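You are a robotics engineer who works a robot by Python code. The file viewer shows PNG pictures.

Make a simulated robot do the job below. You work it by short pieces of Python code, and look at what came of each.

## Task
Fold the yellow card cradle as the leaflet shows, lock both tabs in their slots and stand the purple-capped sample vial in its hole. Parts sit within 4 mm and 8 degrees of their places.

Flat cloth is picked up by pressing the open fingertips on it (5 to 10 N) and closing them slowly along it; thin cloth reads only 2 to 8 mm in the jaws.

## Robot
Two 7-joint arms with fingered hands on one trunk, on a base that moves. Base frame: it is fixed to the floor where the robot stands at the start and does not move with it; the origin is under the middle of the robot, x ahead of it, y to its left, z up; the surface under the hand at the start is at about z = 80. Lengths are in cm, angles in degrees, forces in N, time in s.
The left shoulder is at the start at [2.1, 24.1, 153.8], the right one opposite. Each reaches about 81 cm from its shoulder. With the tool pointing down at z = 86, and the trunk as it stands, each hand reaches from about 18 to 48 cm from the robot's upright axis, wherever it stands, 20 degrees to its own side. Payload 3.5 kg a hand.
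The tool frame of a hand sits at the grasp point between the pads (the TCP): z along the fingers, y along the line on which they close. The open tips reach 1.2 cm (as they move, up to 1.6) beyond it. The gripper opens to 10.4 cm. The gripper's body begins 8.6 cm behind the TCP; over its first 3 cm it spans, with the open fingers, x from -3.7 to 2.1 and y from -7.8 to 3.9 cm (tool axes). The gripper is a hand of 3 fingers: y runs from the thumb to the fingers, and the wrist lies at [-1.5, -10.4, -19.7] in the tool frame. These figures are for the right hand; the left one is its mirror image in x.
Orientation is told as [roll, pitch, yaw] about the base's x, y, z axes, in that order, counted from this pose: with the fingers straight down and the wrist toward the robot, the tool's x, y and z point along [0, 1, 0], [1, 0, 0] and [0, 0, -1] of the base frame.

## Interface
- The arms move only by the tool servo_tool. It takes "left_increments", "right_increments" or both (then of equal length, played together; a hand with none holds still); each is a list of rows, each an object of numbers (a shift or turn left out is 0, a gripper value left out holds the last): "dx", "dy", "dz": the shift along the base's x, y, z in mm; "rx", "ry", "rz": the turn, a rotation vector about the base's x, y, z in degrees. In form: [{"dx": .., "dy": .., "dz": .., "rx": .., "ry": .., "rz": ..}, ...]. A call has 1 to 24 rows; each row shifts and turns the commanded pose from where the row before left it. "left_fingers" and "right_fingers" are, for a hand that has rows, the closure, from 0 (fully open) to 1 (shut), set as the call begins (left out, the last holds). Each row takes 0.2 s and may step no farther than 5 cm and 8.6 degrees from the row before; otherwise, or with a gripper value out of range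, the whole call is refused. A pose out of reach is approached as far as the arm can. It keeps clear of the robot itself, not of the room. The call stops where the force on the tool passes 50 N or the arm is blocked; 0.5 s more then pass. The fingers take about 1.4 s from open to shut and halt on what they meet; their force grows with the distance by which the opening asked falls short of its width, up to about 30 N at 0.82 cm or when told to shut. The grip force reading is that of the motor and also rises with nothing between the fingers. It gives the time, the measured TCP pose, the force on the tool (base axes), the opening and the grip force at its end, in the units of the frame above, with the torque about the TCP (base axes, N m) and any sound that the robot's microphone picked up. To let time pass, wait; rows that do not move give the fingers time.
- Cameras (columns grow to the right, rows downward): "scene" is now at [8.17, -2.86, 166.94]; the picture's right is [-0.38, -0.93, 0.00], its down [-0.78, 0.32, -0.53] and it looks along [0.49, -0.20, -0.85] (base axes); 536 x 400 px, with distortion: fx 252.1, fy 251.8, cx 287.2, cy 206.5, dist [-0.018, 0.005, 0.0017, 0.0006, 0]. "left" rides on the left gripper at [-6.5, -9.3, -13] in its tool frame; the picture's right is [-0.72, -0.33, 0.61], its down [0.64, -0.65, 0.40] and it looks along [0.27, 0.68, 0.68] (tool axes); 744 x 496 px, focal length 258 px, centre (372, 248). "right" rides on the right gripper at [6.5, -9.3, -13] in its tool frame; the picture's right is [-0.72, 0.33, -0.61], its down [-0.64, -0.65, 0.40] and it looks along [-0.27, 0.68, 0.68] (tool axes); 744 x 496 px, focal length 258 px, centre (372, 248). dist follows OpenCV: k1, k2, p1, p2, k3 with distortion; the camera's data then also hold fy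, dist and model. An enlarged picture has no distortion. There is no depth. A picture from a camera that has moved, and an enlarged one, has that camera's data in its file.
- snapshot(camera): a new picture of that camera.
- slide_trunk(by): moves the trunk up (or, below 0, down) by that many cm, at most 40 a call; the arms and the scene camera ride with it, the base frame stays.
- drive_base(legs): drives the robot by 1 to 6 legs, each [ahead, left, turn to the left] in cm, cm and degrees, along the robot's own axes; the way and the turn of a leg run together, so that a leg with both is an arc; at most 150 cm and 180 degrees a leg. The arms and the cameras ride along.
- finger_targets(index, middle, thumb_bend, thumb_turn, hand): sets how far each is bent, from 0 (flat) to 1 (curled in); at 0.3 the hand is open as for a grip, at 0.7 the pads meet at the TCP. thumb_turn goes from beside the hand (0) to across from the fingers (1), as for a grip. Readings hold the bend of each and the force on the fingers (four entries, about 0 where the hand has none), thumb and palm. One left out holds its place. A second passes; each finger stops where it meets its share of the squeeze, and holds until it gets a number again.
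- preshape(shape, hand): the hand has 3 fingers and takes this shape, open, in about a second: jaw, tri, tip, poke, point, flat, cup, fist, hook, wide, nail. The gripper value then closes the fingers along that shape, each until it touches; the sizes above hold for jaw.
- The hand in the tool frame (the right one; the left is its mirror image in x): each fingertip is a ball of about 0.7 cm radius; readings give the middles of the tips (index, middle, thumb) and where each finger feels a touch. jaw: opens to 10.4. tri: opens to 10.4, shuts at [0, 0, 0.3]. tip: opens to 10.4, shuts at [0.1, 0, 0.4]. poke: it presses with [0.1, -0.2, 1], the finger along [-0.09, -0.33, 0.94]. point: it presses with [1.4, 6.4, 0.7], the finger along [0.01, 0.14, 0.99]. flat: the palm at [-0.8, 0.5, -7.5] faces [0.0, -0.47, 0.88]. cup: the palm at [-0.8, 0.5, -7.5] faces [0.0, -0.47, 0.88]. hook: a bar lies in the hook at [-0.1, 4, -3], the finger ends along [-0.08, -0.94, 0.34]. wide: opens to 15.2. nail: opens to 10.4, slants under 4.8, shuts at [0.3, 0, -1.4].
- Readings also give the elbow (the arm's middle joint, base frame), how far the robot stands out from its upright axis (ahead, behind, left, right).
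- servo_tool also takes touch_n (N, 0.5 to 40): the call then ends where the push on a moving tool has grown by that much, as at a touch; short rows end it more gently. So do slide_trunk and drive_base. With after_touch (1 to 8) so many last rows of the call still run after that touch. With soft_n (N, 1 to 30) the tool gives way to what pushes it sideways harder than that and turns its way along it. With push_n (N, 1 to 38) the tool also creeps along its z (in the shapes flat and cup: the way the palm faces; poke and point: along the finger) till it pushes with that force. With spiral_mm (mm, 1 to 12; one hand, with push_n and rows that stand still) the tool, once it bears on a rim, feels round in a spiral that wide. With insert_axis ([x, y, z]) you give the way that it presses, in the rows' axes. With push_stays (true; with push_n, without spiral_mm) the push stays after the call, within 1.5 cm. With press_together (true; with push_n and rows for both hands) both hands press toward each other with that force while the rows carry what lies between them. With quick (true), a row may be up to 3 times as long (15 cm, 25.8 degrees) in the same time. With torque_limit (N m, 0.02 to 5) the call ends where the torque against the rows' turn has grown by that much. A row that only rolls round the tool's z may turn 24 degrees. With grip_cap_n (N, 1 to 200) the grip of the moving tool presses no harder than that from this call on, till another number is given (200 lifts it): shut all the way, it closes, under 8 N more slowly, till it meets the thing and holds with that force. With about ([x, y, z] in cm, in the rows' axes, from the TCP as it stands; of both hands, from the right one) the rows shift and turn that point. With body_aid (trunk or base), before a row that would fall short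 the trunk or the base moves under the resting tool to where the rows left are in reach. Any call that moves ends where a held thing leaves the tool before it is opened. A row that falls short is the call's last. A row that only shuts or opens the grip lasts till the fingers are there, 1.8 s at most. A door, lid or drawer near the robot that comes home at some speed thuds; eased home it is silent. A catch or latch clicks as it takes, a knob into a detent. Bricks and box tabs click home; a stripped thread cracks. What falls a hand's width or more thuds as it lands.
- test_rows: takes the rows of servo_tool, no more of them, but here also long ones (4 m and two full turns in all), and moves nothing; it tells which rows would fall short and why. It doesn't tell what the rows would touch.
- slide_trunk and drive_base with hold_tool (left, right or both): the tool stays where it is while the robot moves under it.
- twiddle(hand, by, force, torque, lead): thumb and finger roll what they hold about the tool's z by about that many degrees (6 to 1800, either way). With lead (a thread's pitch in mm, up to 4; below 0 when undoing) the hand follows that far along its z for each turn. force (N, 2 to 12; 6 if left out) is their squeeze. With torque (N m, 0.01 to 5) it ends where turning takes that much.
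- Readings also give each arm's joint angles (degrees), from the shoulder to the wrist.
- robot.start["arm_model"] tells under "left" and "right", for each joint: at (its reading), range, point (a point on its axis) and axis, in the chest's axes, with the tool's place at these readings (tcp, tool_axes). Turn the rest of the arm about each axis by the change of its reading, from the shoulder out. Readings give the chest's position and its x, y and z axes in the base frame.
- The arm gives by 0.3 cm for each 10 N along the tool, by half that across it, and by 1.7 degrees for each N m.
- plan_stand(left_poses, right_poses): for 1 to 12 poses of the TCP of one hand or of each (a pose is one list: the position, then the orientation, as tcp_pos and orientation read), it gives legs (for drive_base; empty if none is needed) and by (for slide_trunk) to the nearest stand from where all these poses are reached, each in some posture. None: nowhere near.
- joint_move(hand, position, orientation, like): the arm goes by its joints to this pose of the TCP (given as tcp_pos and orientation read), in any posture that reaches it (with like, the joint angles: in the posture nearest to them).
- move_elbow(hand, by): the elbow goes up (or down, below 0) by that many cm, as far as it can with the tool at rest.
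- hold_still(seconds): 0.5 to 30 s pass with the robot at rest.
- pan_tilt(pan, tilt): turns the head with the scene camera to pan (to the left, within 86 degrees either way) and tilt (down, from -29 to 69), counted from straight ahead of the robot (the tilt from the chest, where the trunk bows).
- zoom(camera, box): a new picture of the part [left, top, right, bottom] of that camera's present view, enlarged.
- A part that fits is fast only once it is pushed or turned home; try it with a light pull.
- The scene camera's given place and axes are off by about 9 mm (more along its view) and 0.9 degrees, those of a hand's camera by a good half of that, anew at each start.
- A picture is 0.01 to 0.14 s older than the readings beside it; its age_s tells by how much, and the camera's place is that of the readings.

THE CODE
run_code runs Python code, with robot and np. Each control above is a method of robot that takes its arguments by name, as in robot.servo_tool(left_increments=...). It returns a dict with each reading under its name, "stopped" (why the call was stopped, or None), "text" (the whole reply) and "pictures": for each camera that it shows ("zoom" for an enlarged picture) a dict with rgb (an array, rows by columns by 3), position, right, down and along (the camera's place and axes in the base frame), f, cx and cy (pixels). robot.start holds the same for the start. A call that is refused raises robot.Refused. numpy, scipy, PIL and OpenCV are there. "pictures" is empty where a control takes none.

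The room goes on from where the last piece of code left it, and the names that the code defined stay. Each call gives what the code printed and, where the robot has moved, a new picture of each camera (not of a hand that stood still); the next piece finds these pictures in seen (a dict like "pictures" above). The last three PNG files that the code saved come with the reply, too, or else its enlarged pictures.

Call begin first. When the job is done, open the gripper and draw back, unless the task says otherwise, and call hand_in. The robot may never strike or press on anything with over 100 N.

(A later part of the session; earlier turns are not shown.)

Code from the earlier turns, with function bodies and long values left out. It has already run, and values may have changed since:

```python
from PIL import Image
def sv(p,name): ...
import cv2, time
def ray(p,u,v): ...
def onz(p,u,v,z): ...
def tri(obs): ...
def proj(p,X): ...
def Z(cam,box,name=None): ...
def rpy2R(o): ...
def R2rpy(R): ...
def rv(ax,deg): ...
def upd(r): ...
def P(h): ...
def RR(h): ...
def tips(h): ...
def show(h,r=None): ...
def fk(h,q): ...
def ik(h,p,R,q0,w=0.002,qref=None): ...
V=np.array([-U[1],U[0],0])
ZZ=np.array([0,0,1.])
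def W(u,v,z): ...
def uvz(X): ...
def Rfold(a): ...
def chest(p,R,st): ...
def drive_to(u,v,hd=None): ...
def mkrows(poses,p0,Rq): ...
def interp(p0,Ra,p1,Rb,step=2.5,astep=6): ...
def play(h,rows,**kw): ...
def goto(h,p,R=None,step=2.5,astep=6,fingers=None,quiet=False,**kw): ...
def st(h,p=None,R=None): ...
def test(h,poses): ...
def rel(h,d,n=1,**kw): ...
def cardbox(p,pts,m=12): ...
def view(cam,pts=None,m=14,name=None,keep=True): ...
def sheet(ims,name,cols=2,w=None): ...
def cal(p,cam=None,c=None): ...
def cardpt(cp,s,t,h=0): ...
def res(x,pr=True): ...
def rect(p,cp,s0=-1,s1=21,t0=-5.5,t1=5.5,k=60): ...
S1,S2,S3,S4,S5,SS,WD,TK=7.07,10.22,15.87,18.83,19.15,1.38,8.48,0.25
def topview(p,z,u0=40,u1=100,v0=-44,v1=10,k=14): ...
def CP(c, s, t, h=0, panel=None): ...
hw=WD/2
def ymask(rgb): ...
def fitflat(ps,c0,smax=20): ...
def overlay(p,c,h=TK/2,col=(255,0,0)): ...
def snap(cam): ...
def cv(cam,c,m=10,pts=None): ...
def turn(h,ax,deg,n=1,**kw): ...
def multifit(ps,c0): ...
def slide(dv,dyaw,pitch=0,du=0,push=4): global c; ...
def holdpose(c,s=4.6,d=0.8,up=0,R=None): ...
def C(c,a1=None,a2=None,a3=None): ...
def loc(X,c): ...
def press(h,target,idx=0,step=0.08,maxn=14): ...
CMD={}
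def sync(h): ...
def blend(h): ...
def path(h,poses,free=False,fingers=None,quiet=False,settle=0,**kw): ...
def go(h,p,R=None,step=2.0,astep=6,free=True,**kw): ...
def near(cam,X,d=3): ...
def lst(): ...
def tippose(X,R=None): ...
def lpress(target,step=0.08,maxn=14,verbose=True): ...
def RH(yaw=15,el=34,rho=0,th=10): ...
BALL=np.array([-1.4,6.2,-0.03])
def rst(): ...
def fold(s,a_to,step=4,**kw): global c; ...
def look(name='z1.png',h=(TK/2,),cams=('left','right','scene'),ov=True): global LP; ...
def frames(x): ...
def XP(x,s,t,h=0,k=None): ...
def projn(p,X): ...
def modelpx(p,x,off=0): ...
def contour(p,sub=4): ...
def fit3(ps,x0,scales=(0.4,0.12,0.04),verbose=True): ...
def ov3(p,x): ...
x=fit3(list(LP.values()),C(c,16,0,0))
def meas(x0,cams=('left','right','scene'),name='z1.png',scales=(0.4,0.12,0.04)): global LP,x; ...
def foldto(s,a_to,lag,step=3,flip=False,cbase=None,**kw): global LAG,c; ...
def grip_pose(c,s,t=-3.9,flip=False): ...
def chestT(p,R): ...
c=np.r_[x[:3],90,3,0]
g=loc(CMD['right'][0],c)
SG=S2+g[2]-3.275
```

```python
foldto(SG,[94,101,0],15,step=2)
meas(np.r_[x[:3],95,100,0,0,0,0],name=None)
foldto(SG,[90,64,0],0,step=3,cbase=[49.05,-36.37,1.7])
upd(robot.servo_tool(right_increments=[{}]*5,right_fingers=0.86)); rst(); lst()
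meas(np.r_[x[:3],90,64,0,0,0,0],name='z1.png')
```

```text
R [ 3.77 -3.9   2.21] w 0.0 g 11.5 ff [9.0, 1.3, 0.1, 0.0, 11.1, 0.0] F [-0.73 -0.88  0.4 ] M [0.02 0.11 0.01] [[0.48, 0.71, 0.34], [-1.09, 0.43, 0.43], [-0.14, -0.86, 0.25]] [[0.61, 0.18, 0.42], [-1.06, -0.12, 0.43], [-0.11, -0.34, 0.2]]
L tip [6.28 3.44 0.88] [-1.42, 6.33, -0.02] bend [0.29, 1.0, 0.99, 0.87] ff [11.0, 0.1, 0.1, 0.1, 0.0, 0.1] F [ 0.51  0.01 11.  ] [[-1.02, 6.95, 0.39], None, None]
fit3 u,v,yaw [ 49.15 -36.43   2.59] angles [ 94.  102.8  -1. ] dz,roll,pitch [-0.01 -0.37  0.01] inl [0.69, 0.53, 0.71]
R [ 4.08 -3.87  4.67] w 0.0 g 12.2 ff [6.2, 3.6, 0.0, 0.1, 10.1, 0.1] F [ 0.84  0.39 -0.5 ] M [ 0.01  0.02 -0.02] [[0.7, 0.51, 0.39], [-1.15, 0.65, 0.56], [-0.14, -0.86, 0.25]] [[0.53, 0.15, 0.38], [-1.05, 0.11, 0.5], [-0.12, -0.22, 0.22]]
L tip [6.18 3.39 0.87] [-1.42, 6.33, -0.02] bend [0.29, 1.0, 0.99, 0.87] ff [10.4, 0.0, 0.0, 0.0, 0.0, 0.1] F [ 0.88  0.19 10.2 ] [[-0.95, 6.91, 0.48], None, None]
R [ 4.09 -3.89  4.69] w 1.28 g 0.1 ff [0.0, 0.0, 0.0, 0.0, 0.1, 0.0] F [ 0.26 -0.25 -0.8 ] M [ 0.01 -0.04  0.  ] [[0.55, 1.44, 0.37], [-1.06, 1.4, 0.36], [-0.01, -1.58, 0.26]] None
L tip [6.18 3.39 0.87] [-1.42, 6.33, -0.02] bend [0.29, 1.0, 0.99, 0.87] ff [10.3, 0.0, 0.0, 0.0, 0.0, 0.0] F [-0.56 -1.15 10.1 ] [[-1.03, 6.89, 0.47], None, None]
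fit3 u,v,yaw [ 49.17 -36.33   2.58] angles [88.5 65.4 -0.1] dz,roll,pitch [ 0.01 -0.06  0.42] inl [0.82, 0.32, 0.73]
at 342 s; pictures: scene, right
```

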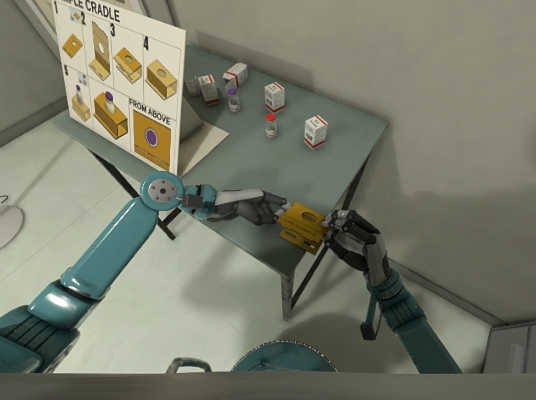

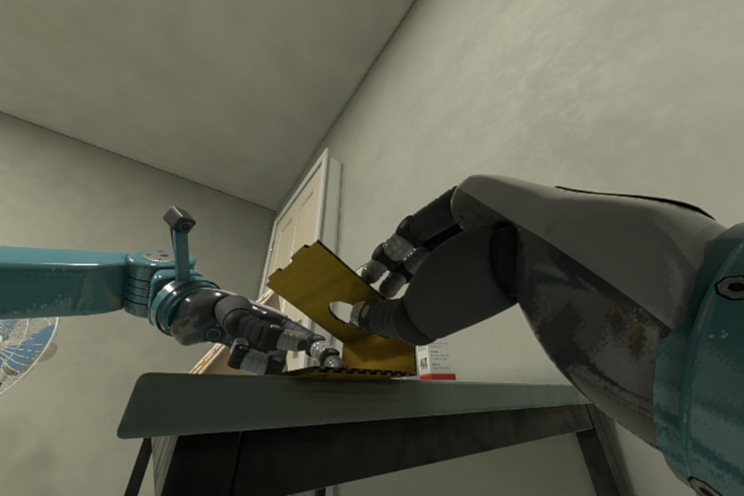

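```python
def path2(pl,pr,settle=2,**kw):
    rl=mkrows(pl,*CMD['left'][:2])+[{}]*settle; rr=mkrows(pr,*CMD['right'][:2])+[{}]*settle
    for i in range(0,len(rl),24):
        r=upd(robot.servo_tool(left_increments=rl[i:i+24],right_increments=rr[i:i+24],**kw))
        if r['stopped']: print('STOP',r['stopped']); sync('left'); sync('right'); return r
    for h,ps in (('left',pl),('right',pr)): CMD[h][0],CMD[h][1]=np.array(ps[-1][0]),ps[-1][1]
    rst(); lst(); return r
c=np.r_[49.13,-36.38,2.4,89,65,0]; LAG=0; GT=-3.8
go('right',*grip_pose(c,13.6,GT),step=0.3,free=False,quiet=True)
upd(robot.servo_tool(right_increments=[{}]*6,right_fingers=1.0,grip_cap_n=12)); rst()
SG=13.6
foldto(SG,[93,92,0],14,step=3)
HP0,HR0=CMD['left'][0].copy(),CMD['left'][1].copy(); PIV=HP0+HR0@BALL-ZZ*0.3; ROLL=0
AX=rv(ZZ,c[2])@V
def lean(roll,a_to,lag,n=8):
    global c,ROLL,LAG
    pl=[];pr=[]; a0=c[3:].copy(); a1=np.array(a_to,float)
    for k in range(1,n+1):
        f=k/n; Q=rv(AX,ROLL+(roll-ROLL)*f); pl.append((PIV+Q@(HP0-PIV),Q@HR0))
        p,R=grip_pose(np.r_[c[:3],a0+(a1-a0)*f],SG,GT); pr.append((p,R@rv([0,0,-1],LAG+(lag-LAG)*f)))
    r=path2(pl,pr); c=np.r_[c[:3],a1]; ROLL=roll; LAG=lag
lean(9,[85,103,0],15)
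meas(np.r_[c,0,0,0],name='z1.png')
```

```text
R [ 4.27 -3.9   4.7 ] w 0.0 g 12.2 ff [6.6, 3.7, 0.0, 0.0, 10.7, 0.0] F [ 0.98  0.22 -0.6 ] M [-0.01 -0.01 -0.02] [[0.68, 0.58, 0.45], [-1.08, 0.62, 0.41], [0.0, -0.67, 0.29]] [[0.73, 0.07, 0.41], [-1.01, 0.03, 0.42], [-0.03, -0.3, 0.4]]
R [ 3.65 -4.01  3.  ] w 0.0 g 12.5 ff [8.8, 1.4, 0.1, 0.0, 11.5, 0.1] F [ 0.03  1.24 -0.3 ] M [0.05 0.04 0.  ] [[0.68, 0.74, 0.38], [-1.12, 0.48, 0.37], [0.11, -0.71, 0.26]] [[0.71, 0.3, 0.38], [-0.97, -0.23, 0.34], [-0.01, -0.25, 0.33]]
L tip [6.13 3.32 0.89] [-1.42, 6.33, -0.02] bend [0.29, 1.0, 0.99, 0.87] ff [11.6, 0.0, 0.1, 0.1, 0.1, 0.0] F [ 0.4  -0.42 10.2 ] [[-1.09, 6.92, 0.38], None, None]
R [ 4.15 -3.89  2.83] w 0.0 g 11.8 ff [9.4, 1.3, 0.0, 0.0, 12.0, 0.0] F [-1.13  0.47  0.6 ] M [-0.01  0.08  0.04] [[0.68, 0.74, 0.38], [-1.12, 0.48, 0.37], [0.11, -0.71, 0.26]] [[0.8, 0.29, 0.37], [-0.9, -0.19, 0.36], [0.01, -0.17, 0.33]]
L tip [6.1  3.18 0.92] [-1.39, 6.12, 0.01] bend [0.29, 1.0, 0.99, 0.87] ff [12.8, 0.1, 0.0, 0.0, 0.1, 0.0] F [ 1.04 -0.08 12.1 ] [[-1.12, 6.88, 0.36], None, None]
fit3 u,v,yaw [ 49.26 -36.54   3.34] angles [ 87.2 100.5  -1. ] dz,roll,pitch [-0.01 -0.22 -0.21] inl [0.74, 0.54, 0.73]
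at 351 s; pictures: scene, right, left
```

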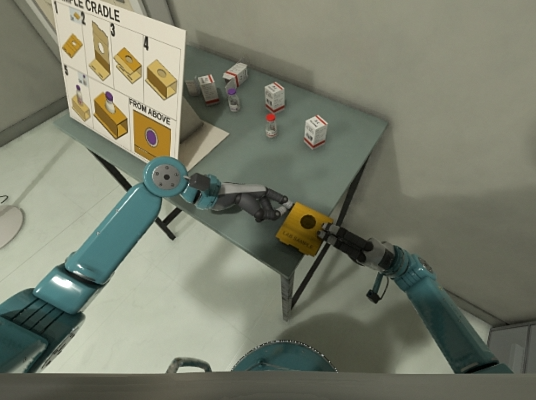

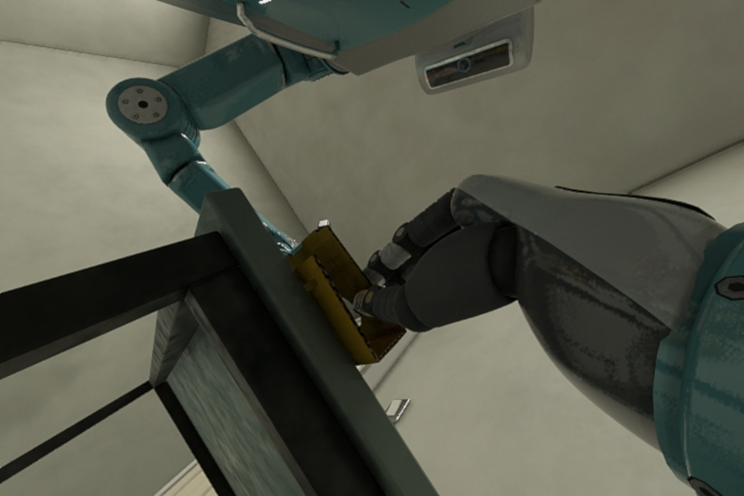

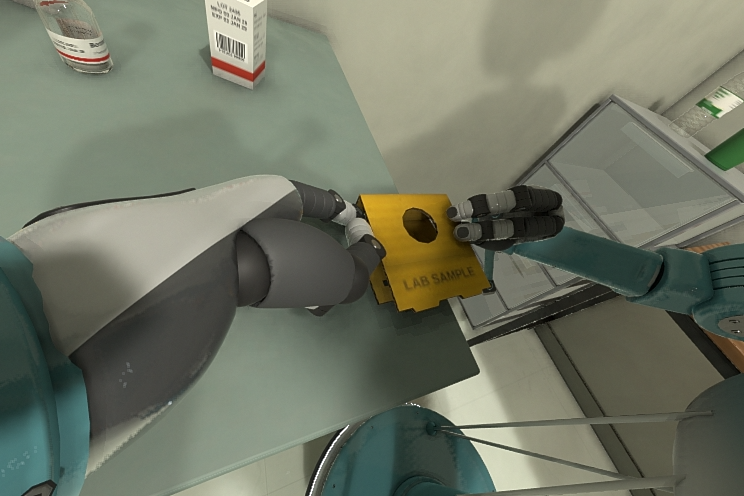

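```python
LA,LB=np.array([47.3,-4.9,80]),np.array([62.9,-4.9,106.6])
def leafdist(X):
    X=uvz(X); d=LB-LA; t=np.clip((X-LA)@d/(d@d),0,1); Y=LA+t*d; Y[1]=max(X[1],-4.9); return round(float(np.linalg.norm(X-Y)),1)
def wr(h): return P(h)+RR(h)@np.array([1.5 if h=='left' else -1.5,-10.4,-19.7])
print(uvz(wr('left')),leafdist(wr('left')))
lean(18,[78,114,0],15)
meas(np.r_[x[:3],79,112,0,0,0,0],name='z1.png'); print(uvz(wr('left')),leafdist(wr('left')))
sheet([near('scene',tips('left')[0],4),near('left',tips('left')[0],3)],'z2.png')
```

```text
[ 42.57 -14.07  93.54] 14.3
R [ 4.57 -4.02  2.35] w 0.0 g 12.2 ff [9.9, 0.9, 0.0, 0.0, 12.4, 0.0] F [-0.8  -0.08 -0.4 ] M [0.01 0.1  0.01] [[0.68, 0.74, 0.38], [-1.12, 0.48, 0.37], [0.11, -0.71, 0.26]] [[0.81, 0.19, 0.35], [-0.94, -0.25, 0.43], [0.01, -0.23, 0.26]]
L tip [6.04 3.19 0.91] [-1.36, 6.1, 0.03] bend [0.3, 1.0, 0.99, 0.87] ff [14.3, 0.0, 0.0, 0.0, 0.0, 0.0] F [ 0.35  1.2  13.4 ] [[-1.18, 6.7, 0.18], None, None]
fit3 u,v,yaw [ 49.18 -36.57   3.44] angles [ 79.  115.1  -1.8] dz,roll,pitch [-0.   -0.15 -0.12] inl [0.66, 0.53, 0.73]
[ 44.55 -13.96  95.14] 13.5
at 353 s; pictures: scene, right, left, z2.png
```

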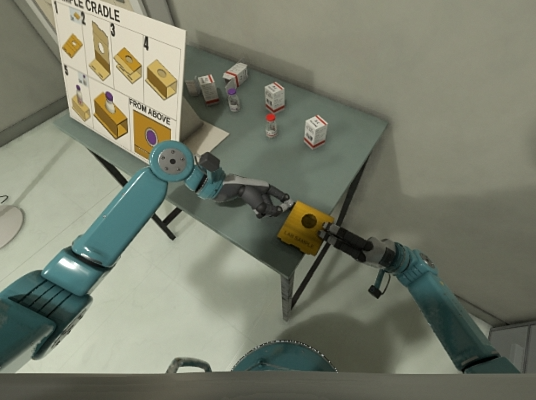

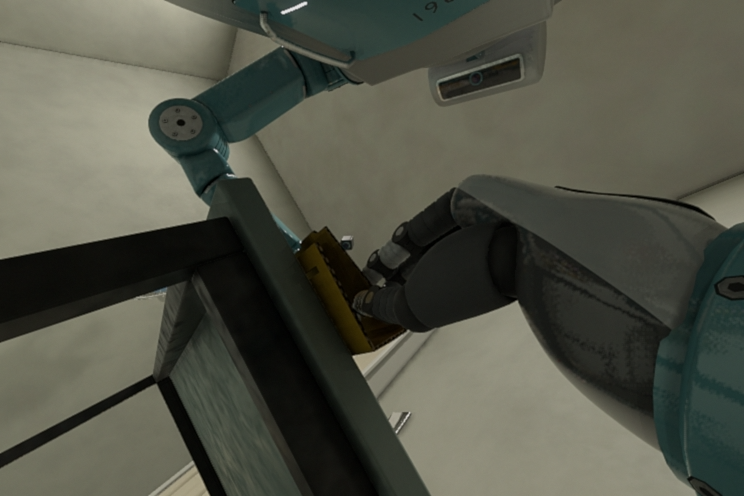

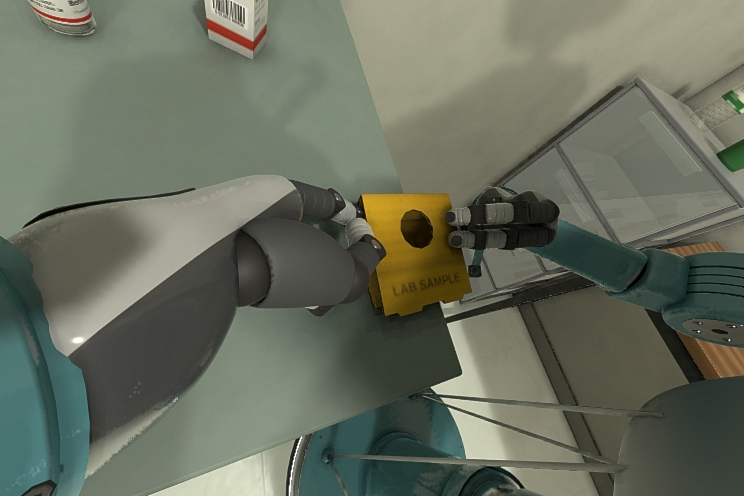

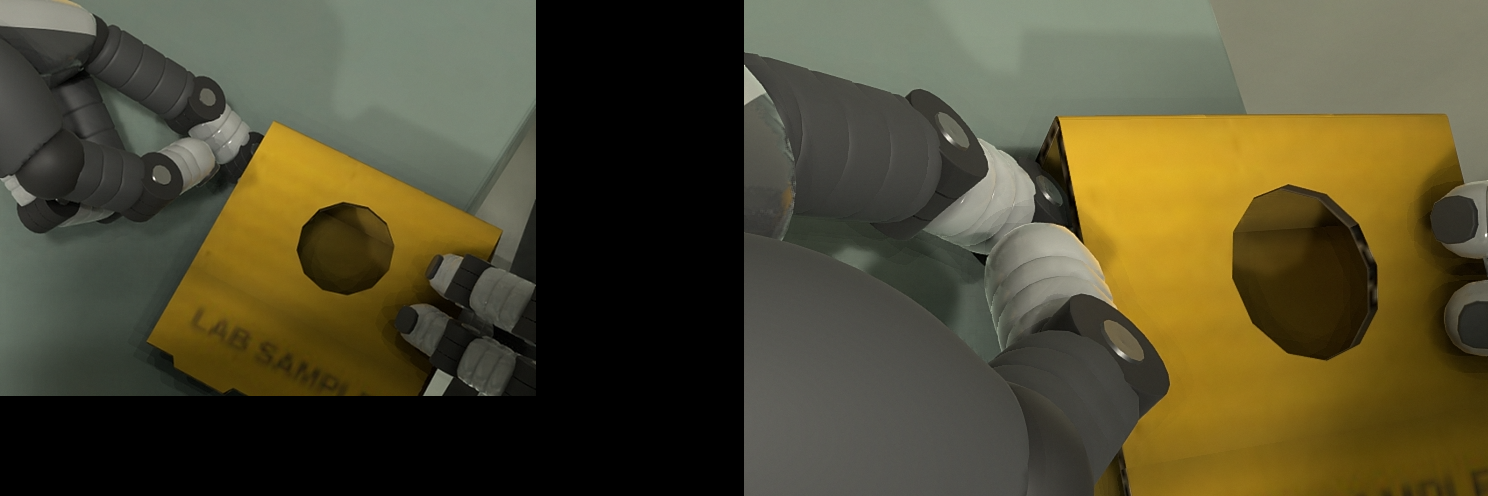

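```python
lean(26,[70,125,0],15)
meas(np.r_[x[:3],71,124,0,0,0,0],name='z1.png'); print(uvz(wr('left')),leafdist(wr('left')))
```

```text
R [ 4.9  -3.92  2.21] w 0.0 g 11.5 ff [10.2, 1.2, 0.0, 0.1, 12.5, 0.0] F [-0.08 -0.12 -0.9 ] M [0.02 0.11 0.02] [[0.68, 0.74, 0.38], [-1.16, 0.53, 0.37], [0.11, -0.71, 0.26]] [[0.8, 0.27, 0.36], [-0.93, -0.02, 0.33], [0.03, -0.27, 0.32]]
L tip [6.18 3.22 0.93] [-1.29, 6.16, 0.02] bend [0.3, 1.0, 0.99, 0.87] ff [17.1, 0.0, 0.0, 0.0, 0.1, 0.0] F [-0.01  1.43 15.8 ] [[-1.09, 6.79, 0.41], None, None]
fit3 u,v,yaw [ 49.36 -36.67   4.21] angles [ 77.5 120.3  -1.1] dz,roll,pitch [ 0.02 -0.05 -0.31] inl [0.66, 0.55, 0.72]
[ 46.82 -13.83  96.43] 12.5
at 355 s; pictures: scene, right, left
```

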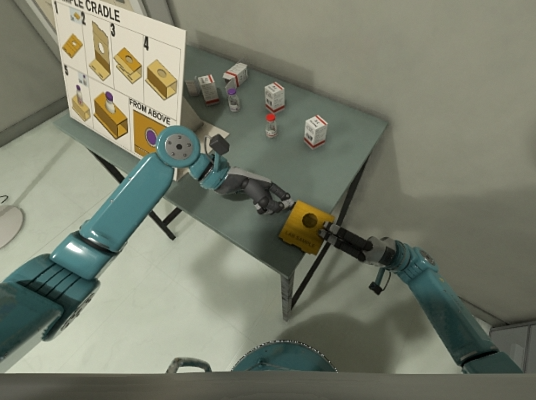

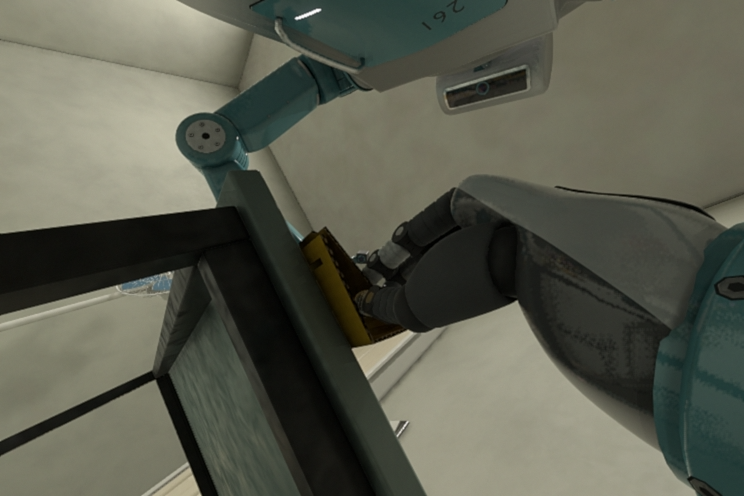

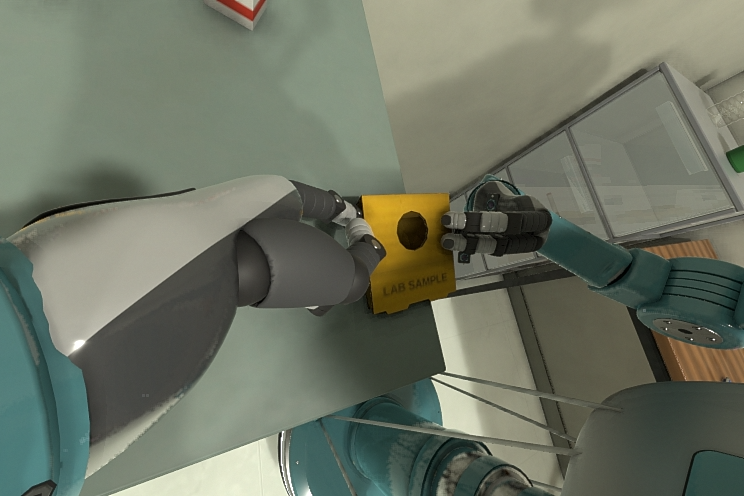

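```python
lean(12,[82,100,0],8,n=8)
lean(0,[88,82,0],0,n=8)
upd(robot.servo_tool(right_increments=[{}]*5,right_fingers=0.86)); rst(); lst()
meas(np.r_[x[:3],89,82,0,0,0,0],name='z1.png')
```

```text
R [ 4.23 -3.95  3.  ] w 0.0 g 11.9 ff [8.4, 1.9, 0.0, 0.0, 12.0, 0.1] F [ 0.37 -0.74  0.7 ] M [0.03 0.07 0.  ] [[0.73, 0.6, 0.37], [-1.06, 0.42, 0.41], [-0.02, -0.68, 0.36]] [[0.75, 0.28, 0.37], [-0.95, 0.03, 0.38], [-0.08, -0.2, 0.32]]
L tip [6.11 3.29 0.88] [-1.39, 6.22, -0.06] bend [0.29, 1.0, 0.99, 0.87] ff [14.0, 0.0, 0.1, 0.0, 0.0, 0.0] F [-2.58  0.55 13.5 ] [[-1.12, 6.91, 0.39], None, None]
R [ 4.17 -3.97  3.71] w 0.0 g 12.1 ff [7.1, 3.3, 0.0, 0.1, 11.0, 0.0] F [ 0.31 -0.03 -0.4 ] M [ 0.01 -0.03  0.01] [[0.73, 0.6, 0.37], [-1.06, 0.64, 0.39], [-0.12, -0.72, 0.26]] [[0.65, 0.13, 0.43], [-1.04, 0.13, 0.35], [-0.17, -0.22, 0.3]]
L tip [6.34 3.22 0.9 ] [-1.43, 6.47, -0.11] bend [0.27, 1.0, 0.99, 0.87] ff [9.5, 0.0, 0.0, 0.0, 0.1, 0.0] F [1.9  0.22 9.1 ] [[-1.04, 7.1, 0.44], None, None]
R [ 4.12 -3.98  3.72] w 1.31 g 0.1 ff [0.1, 0.0, 0.0, 0.1, 0.1, 0.1] F [-0.37 -0.18 -0.2 ] M [ 0.02  0.   -0.03] [[0.68, 1.32, 0.37], [-1.07, 1.39, 0.42], [-0.06, -1.47, 0.34]] None
L tip [6.03 3.26 0.91] [-1.37, 6.13, -0.05] bend [0.3, 1.0, 0.99, 0.87] ff [10.1, 0.0, 0.0, 0.1, 0.1, 0.0] F [ 1.76 -0.53 10.4 ] [[-1.0, 6.71, 0.64], None, None]
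fit3 u,v,yaw [ 49.35 -36.44   3.93] angles [93.6 77.  -0.4] dz,roll,pitch [-0.01  0.14 -0.11] inl [0.72, 0.4, 0.73]
at 362 s; pictures: scene, right, left
```

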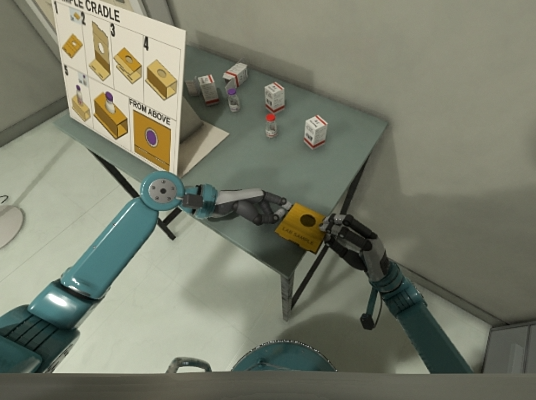

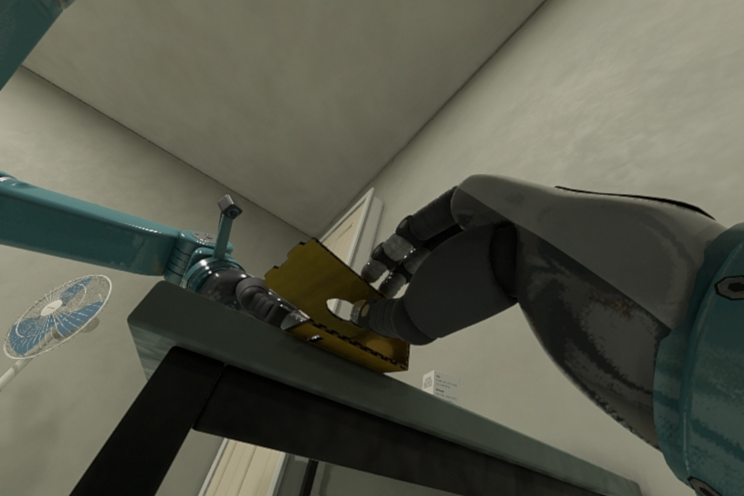

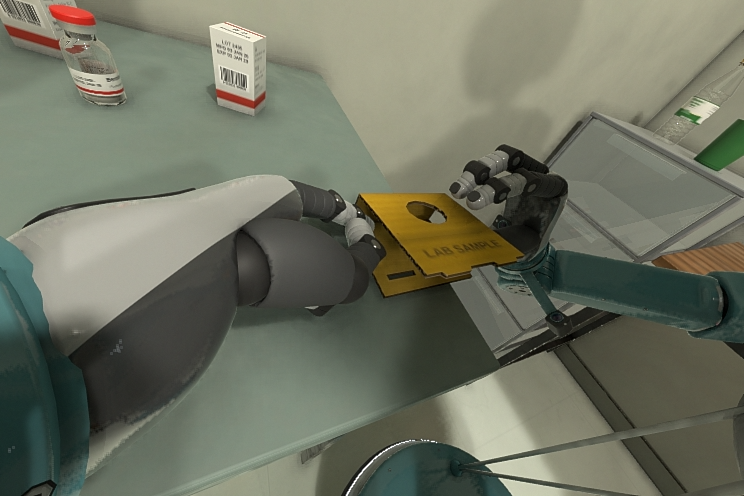

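```python
c=np.r_[x[:3],90,81,0]
go('right',CMD['right'][0]+W(0.2,-3.5,0),step=0.6,free=False,quiet=True)
def sideview(roll=110,s=4.0,z=2.6,d=17):
    R=rv(ZZ,c[2])@Rfold(roll); cam=CP(c,s,-hw-d,z,panel=0); return cam-R@np.array([6.5,-9.3,-13]),R
p,R=sideview(); print(uvz(p))
go('right',CMD['right'][0]+W(2,-1.5,0),rv(ZZ,c[2])@Rfold(140),quiet=True)
go('right',p,R)
meas(np.r_[c,0,0,0],name='z1.png'); lst()
```

```text
[ 64.84 -43.63  79.9 ]
right uvz [ 65.09 -43.78  79.77] F(uvz) [ 0.4  -0.42 -0.4 ] w 1.31 grip 0.0 ff [0.0, 0.0, 0.0, 0.1, 0.0, 0.0] q [ -6.  24. -15.  91.   0.  34.  92.] err [ 0.25 -0.15 -0.13] 0.2
    left_touch [[-0.98, 6.9, 0.5], None, None]
    right joints allow a turn about the tool's z of [230.0, -360.0]
fit3 u,v,yaw [ 49.36 -36.46   2.76] angles [92.2 81.5 -2.6] dz,roll,pitch [-0.   -1.75  1.74] inl [0.6, 0.3, 0.66]
L tip [5.83 3.21 0.93] [-1.34, 6.16, -0.05] bend [0.29, 1.0, 0.99, 0.87] ff [10.0, 0.0, 0.0, 0.0, 0.0, 0.0] F [-0.24  0.15  9.7 ] [[-0.98, 6.9, 0.5], None, None]
at 367 s; pictures: scene, right, left
```

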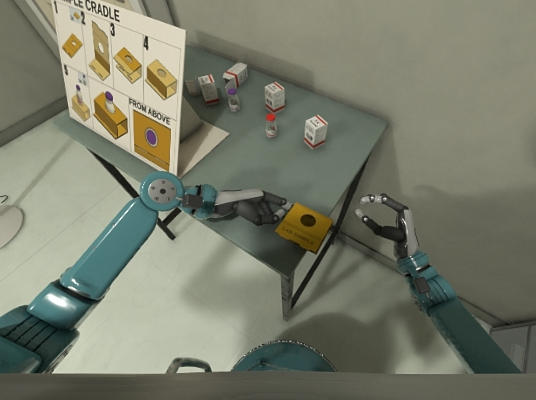

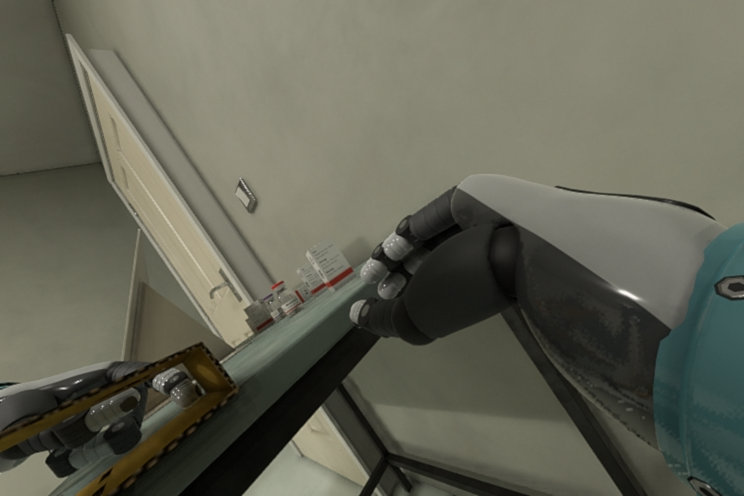

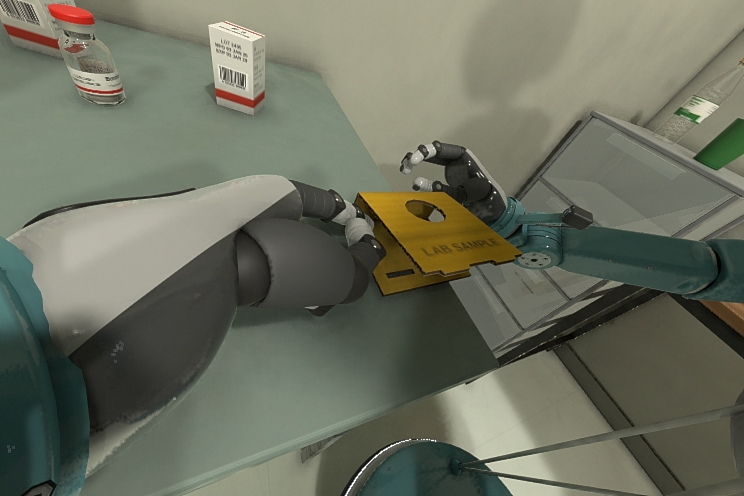

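```python
def sideview(roll=100,s=3.5,z=3.0,d=21,yaw=25):
    R=rv(ZZ,c[2]+yaw)@Rfold(roll); cam=CP(c,s,-hw-d,z,panel=0); return cam-R@np.array([6.5,-9.3,-13]),R
def profile(p,c,t=-hw,s0=-3,s1=10,z0=-1,z1=7,k=80,model=None):
    f=lambda s,z: CP(c,s,t,z-TK/2,panel=0)
    q=np.float32([proj(p,f(a,b)) for a,b in [(s0,z1),(s1,z1),(s1,z0),(s0,z0)]])
    w,h=int((s1-s0)*k),int((z1-z0)*k)
    im=cv2.warpPerspective(p['rgb'],cv2.getPerspectiveTransform(q,np.float32([[0,0],[w,0],[w,h],[0,h]])),(w,h),flags=cv2.INTER_CUBIC)
    im=(255*(im/255.)**0.6).astype(np.uint8)
    if model is not None:
        pts=np.array([loc(CP(model,s,t),c)[[0,2]] for s in (0,S1,S2,S3,S4)])
        cv2.polylines(im,[np.int32(np.c_[(pts[:,0]-s0)*k,(z1-pts[:,1])*k]*16)],False,(255,0,0),1,cv2.LINE_AA,4)
    return im
p,R=sideview(); print(uvz(p)); go('right',p,R)
pr=cv('right',c,m=14)
Image.fromarray(profile(pr,c,model=c)).save('z1.png'); sv(pr,'z2.png')
```

```text
[ 57.28 -45.03  78.44]
right uvz [ 57.16 -45.06  78.63] F(uvz) [-0.61 -0.03 -0.5 ] w 1.32 grip 0.0 ff [0.0, 0.1, 0.0, 0.0, 0.0, 0.0] q [ -1.  42. -32.  92.  -2.  40. 110.] err [-0.13 -0.03  0.19] 0.4
    left_touch [[-0.99, 6.88, 0.52], None, None]
    right joints allow a turn about the tool's z of [60.0, -90.0]
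at 369 s; pictures: scene, right, z1.png, z2.png
```

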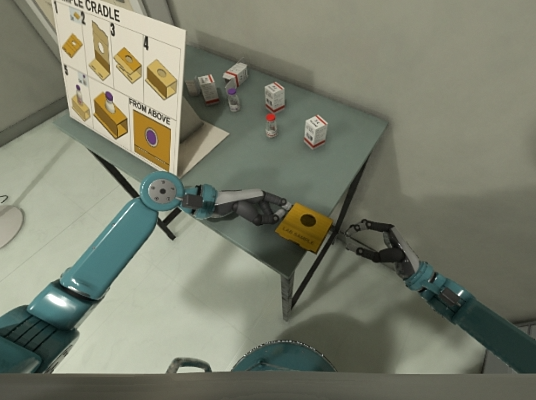

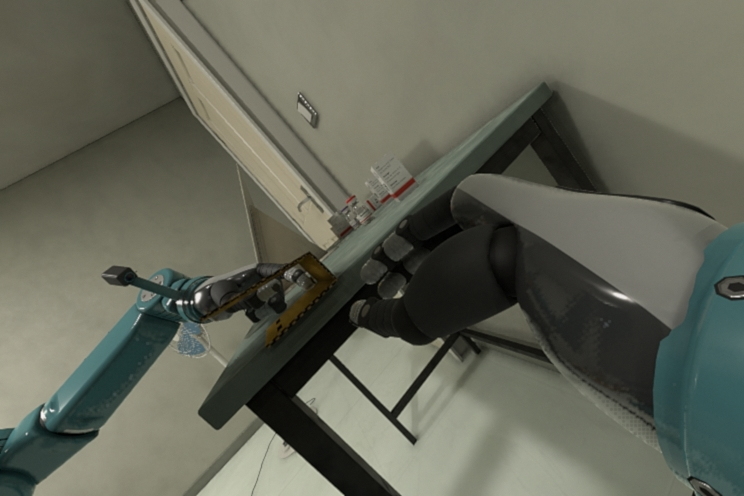

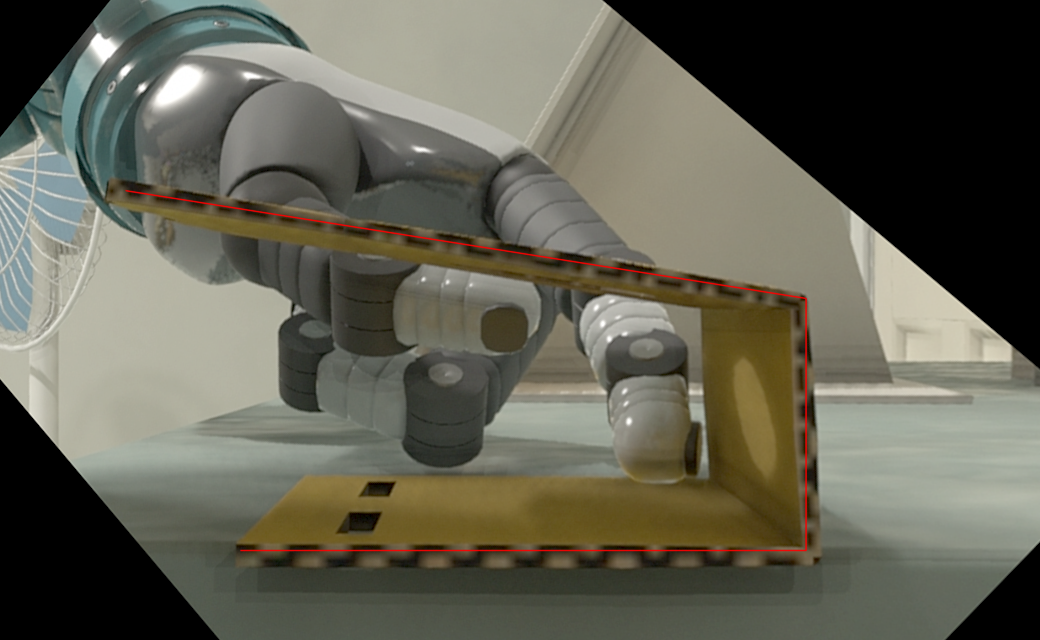

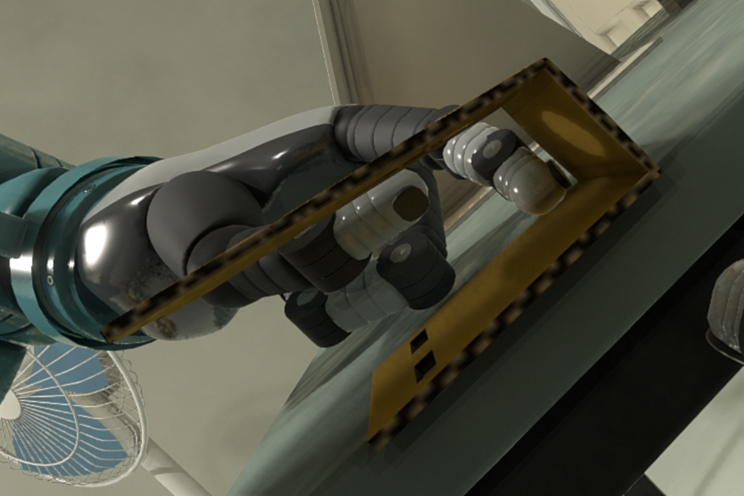

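```python
c=np.r_[49.36,-36.46,3.6,92,79,0]
go('right',W(52,-47,84),rv(ZZ,c[2])@Rfold(130),quiet=True,fingers=0.82)
for t in [-8,-7,-6.5]:
    go('right',*grip_pose(c,17.85,t),fingers=0.82,quiet=True,settle=1)
meas(np.r_[c,0,0,0],name=None)
print(uvz(XP(x,17.85,-3.8)),uvz(CP(c,17.85,-3.8)))
```

```text
fit3 u,v,yaw [ 49.44 -36.49   3.86] angles [93.5 77.1 -0.1] dz,roll,pitch [-0.01  0.06 -0.14] inl [0.69, 0.42, 0.83]
[ 49.04 -40.33  84.6 ] [ 49.02 -40.29  84.57]
at 374 s; pictures: scene, right, left, 620_zoom.png, 622_zoom.png, 624_zoom.png
```

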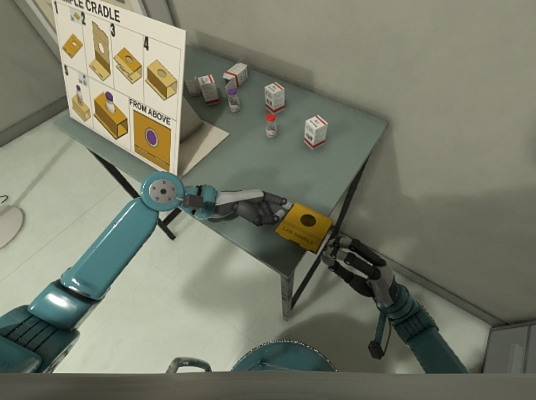

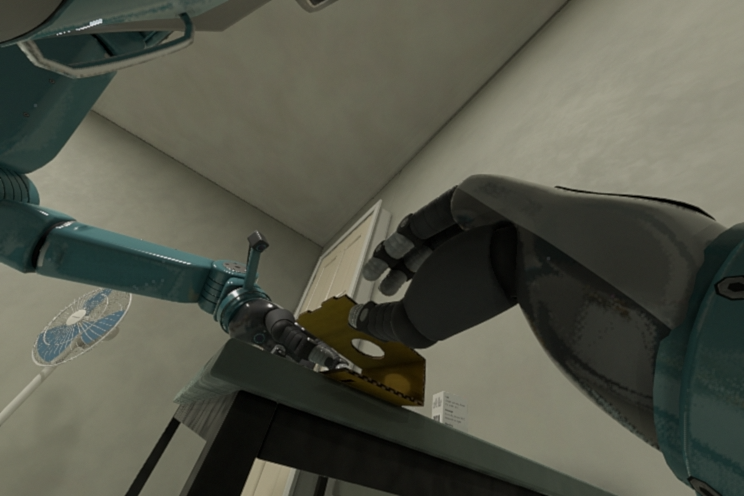

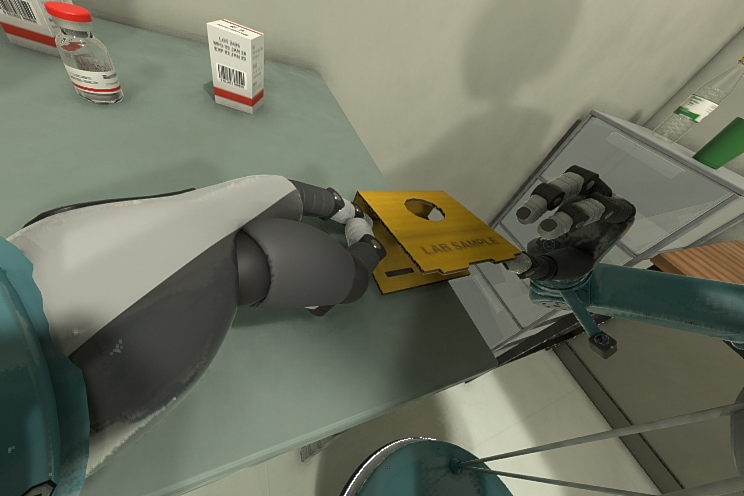

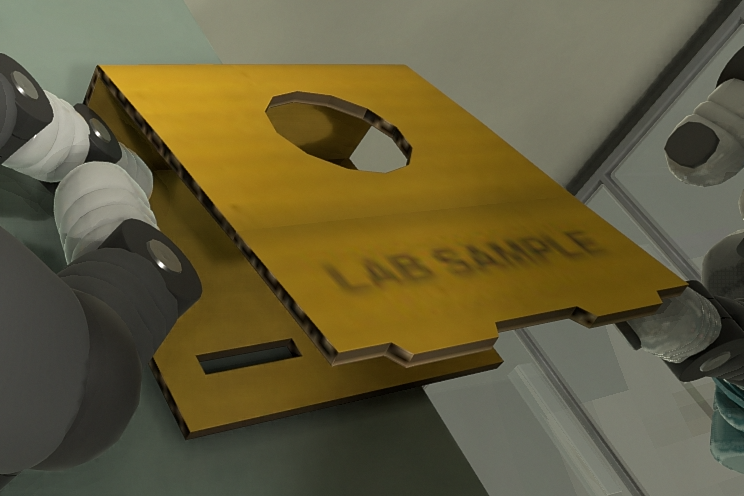

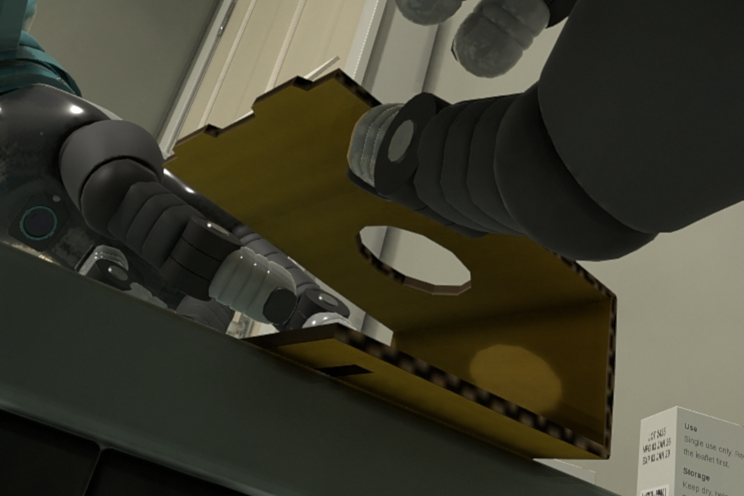

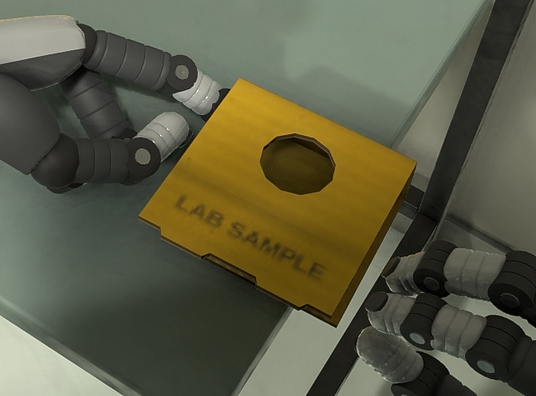

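```python
c=np.r_[49.42,-36.48,3.8,93,77.5,0]; GT=-3.8; SG=17.85; LAG=0
go('right',*grip_pose(c,SG,GT),step=0.4,settle=1,quiet=True); rst()
upd(robot.servo_tool(right_increments=[{}]*6,right_fingers=1.0,grip_cap_n=12)); rst()
foldto(SG,[92,77,6],10)
foldto(SG,[92,75,40],19)
meas(np.r_[c,0,0,0],name='z1.png')
```

```text
R [-0.53 -3.61  4.55] w 1.78 g 0.1 ff [0.1, 0.1, 0.0, 0.1, 0.1, 0.0] F [-0.22  0.05  0.  ] M [0.05 0.01 0.  ] [[0.56, 1.59, 0.43], [-1.04, 1.69, 0.39], [0.0, -1.73, 0.31]] None
R [-0.54 -3.6   4.53] w 0.0 g 11.9 ff [6.6, 4.5, 0.0, 0.1, 11.0, 0.1] F [1.17 0.26 0.7 ] M [0.02 0.01 0.03] [[0.69, 0.62, 0.34], [-1.05, 0.57, 0.43], [-0.05, -0.65, 0.29]] [[0.71, 0.07, 0.38], [-1.09, 0.12, 0.34], [0.0, -0.16, 0.29]]
R [-0.59 -3.83  4.51] w 0.0 g 12.0 ff [8.5, 2.0, 0.0, 0.1, 11.2, 0.0] F [ 0.26  1.59 -0.5 ] M [-0.01  0.03  0.03] [[0.69, 0.62, 0.34], [-1.11, 0.39, 0.32], [0.09, -0.76, 0.31]] [[0.72, 0.2, 0.38], [-1.0, -0.11, 0.27], [-0.02, -0.17, 0.25]]
L tip [5.85 3.11 0.74] [-1.43, 6.23, 0.03] bend [0.29, 1.0, 0.99, 0.87] ff [9.3, 0.0, 0.0, 0.0, 0.0, 0.1] F [ 0.74 -0.55  9.3 ] [[-1.1, 6.8, 0.52], None, None]
R [-0.21 -3.76  3.56] w 0.0 g 12.1 ff [10.3, 1.8, 0.0, 0.1, 13.3, 0.1] F [ 0.44 -0.62 -0.3 ] M [0.   0.12 0.03] [[0.5, 0.75, 0.42], [-0.99, 0.24, 0.33], [0.09, -0.76, 0.31]] [[0.75, 0.32, 0.45], [-0.78, -0.32, 0.24], [-0.1, -0.35, 0.26]]
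L tip [5.95 3.13 0.74] [-1.42, 6.35, -0.02] bend [0.29, 1.0, 0.99, 0.87] ff [9.8, 0.0, 0.0, 0.1, 0.0, 0.0] F [-2.13  1.27  9.5 ] [[-1.0, 6.77, 0.38], None, None]
fit3 u,v,yaw [ 49.51 -36.83   6.97] angles [92.1 79.  44.8] dz,roll,pitch [ 0.06 -0.15  0.5 ] inl [0.42, 0.25, 0.44]
at 383 s; pictures: scene, right
```

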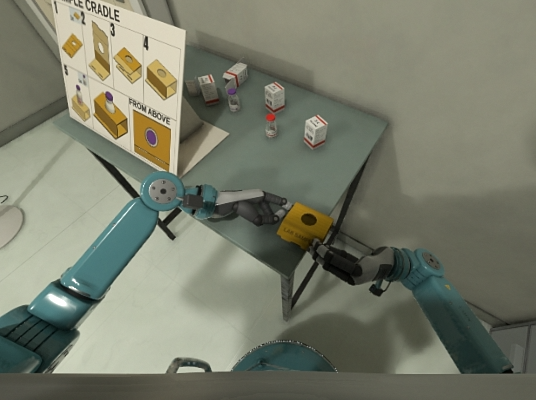

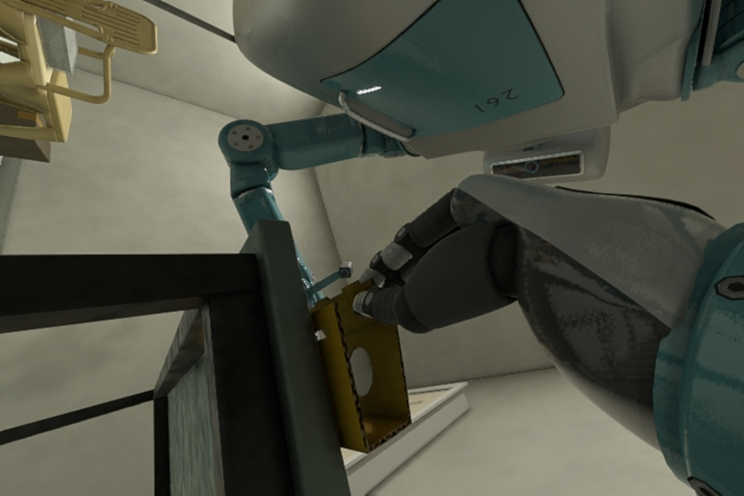

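```python
def meas(x0,cams=('left','right','scene'),name='z1.png',scales=(0.4,0.12,0.04)):
    global LP,x
    cc=np.array(x0[:6],float)
    LP={k:cv(k,cc,m=16) for k in cams}
    x=fit3(list(LP.values()),x0,scales)
    if name: sheet([ov3(p,x) for p in LP.values()],name,cols=2)
    return x
meas(np.r_[49.45,-36.6,5,93,76,36,0,0,0]); rst(); lst()
```

```text
fit3 u,v,yaw [ 49.61 -36.75   6.59] angles [93.5 75.1 46.9] dz,roll,pitch [-0.    0.4  -1.39] inl [0.44, 0.38, 0.52]
R [-0.21 -3.76  3.56] w 0.0 g 12.1 ff [10.3, 1.8, 0.0, 0.1, 13.3, 0.1] F [ 0.44 -0.62 -0.3 ] M [0.   0.12 0.03] [[0.5, 0.75, 0.42], [-0.99, 0.24, 0.33], [0.09, -0.76, 0.31]] [[0.75, 0.32, 0.45], [-0.78, -0.32, 0.24], [-0.1, -0.35, 0.26]]
L tip [5.95 3.13 0.74] [-1.42, 6.35, -0.02] bend [0.29, 1.0, 0.99, 0.87] ff [9.8, 0.0, 0.0, 0.1, 0.0, 0.0] F [-2.13  1.27  9.5 ] [[-1.0, 6.77, 0.38], None, None]
at 383 s; pictures: z1.png
```

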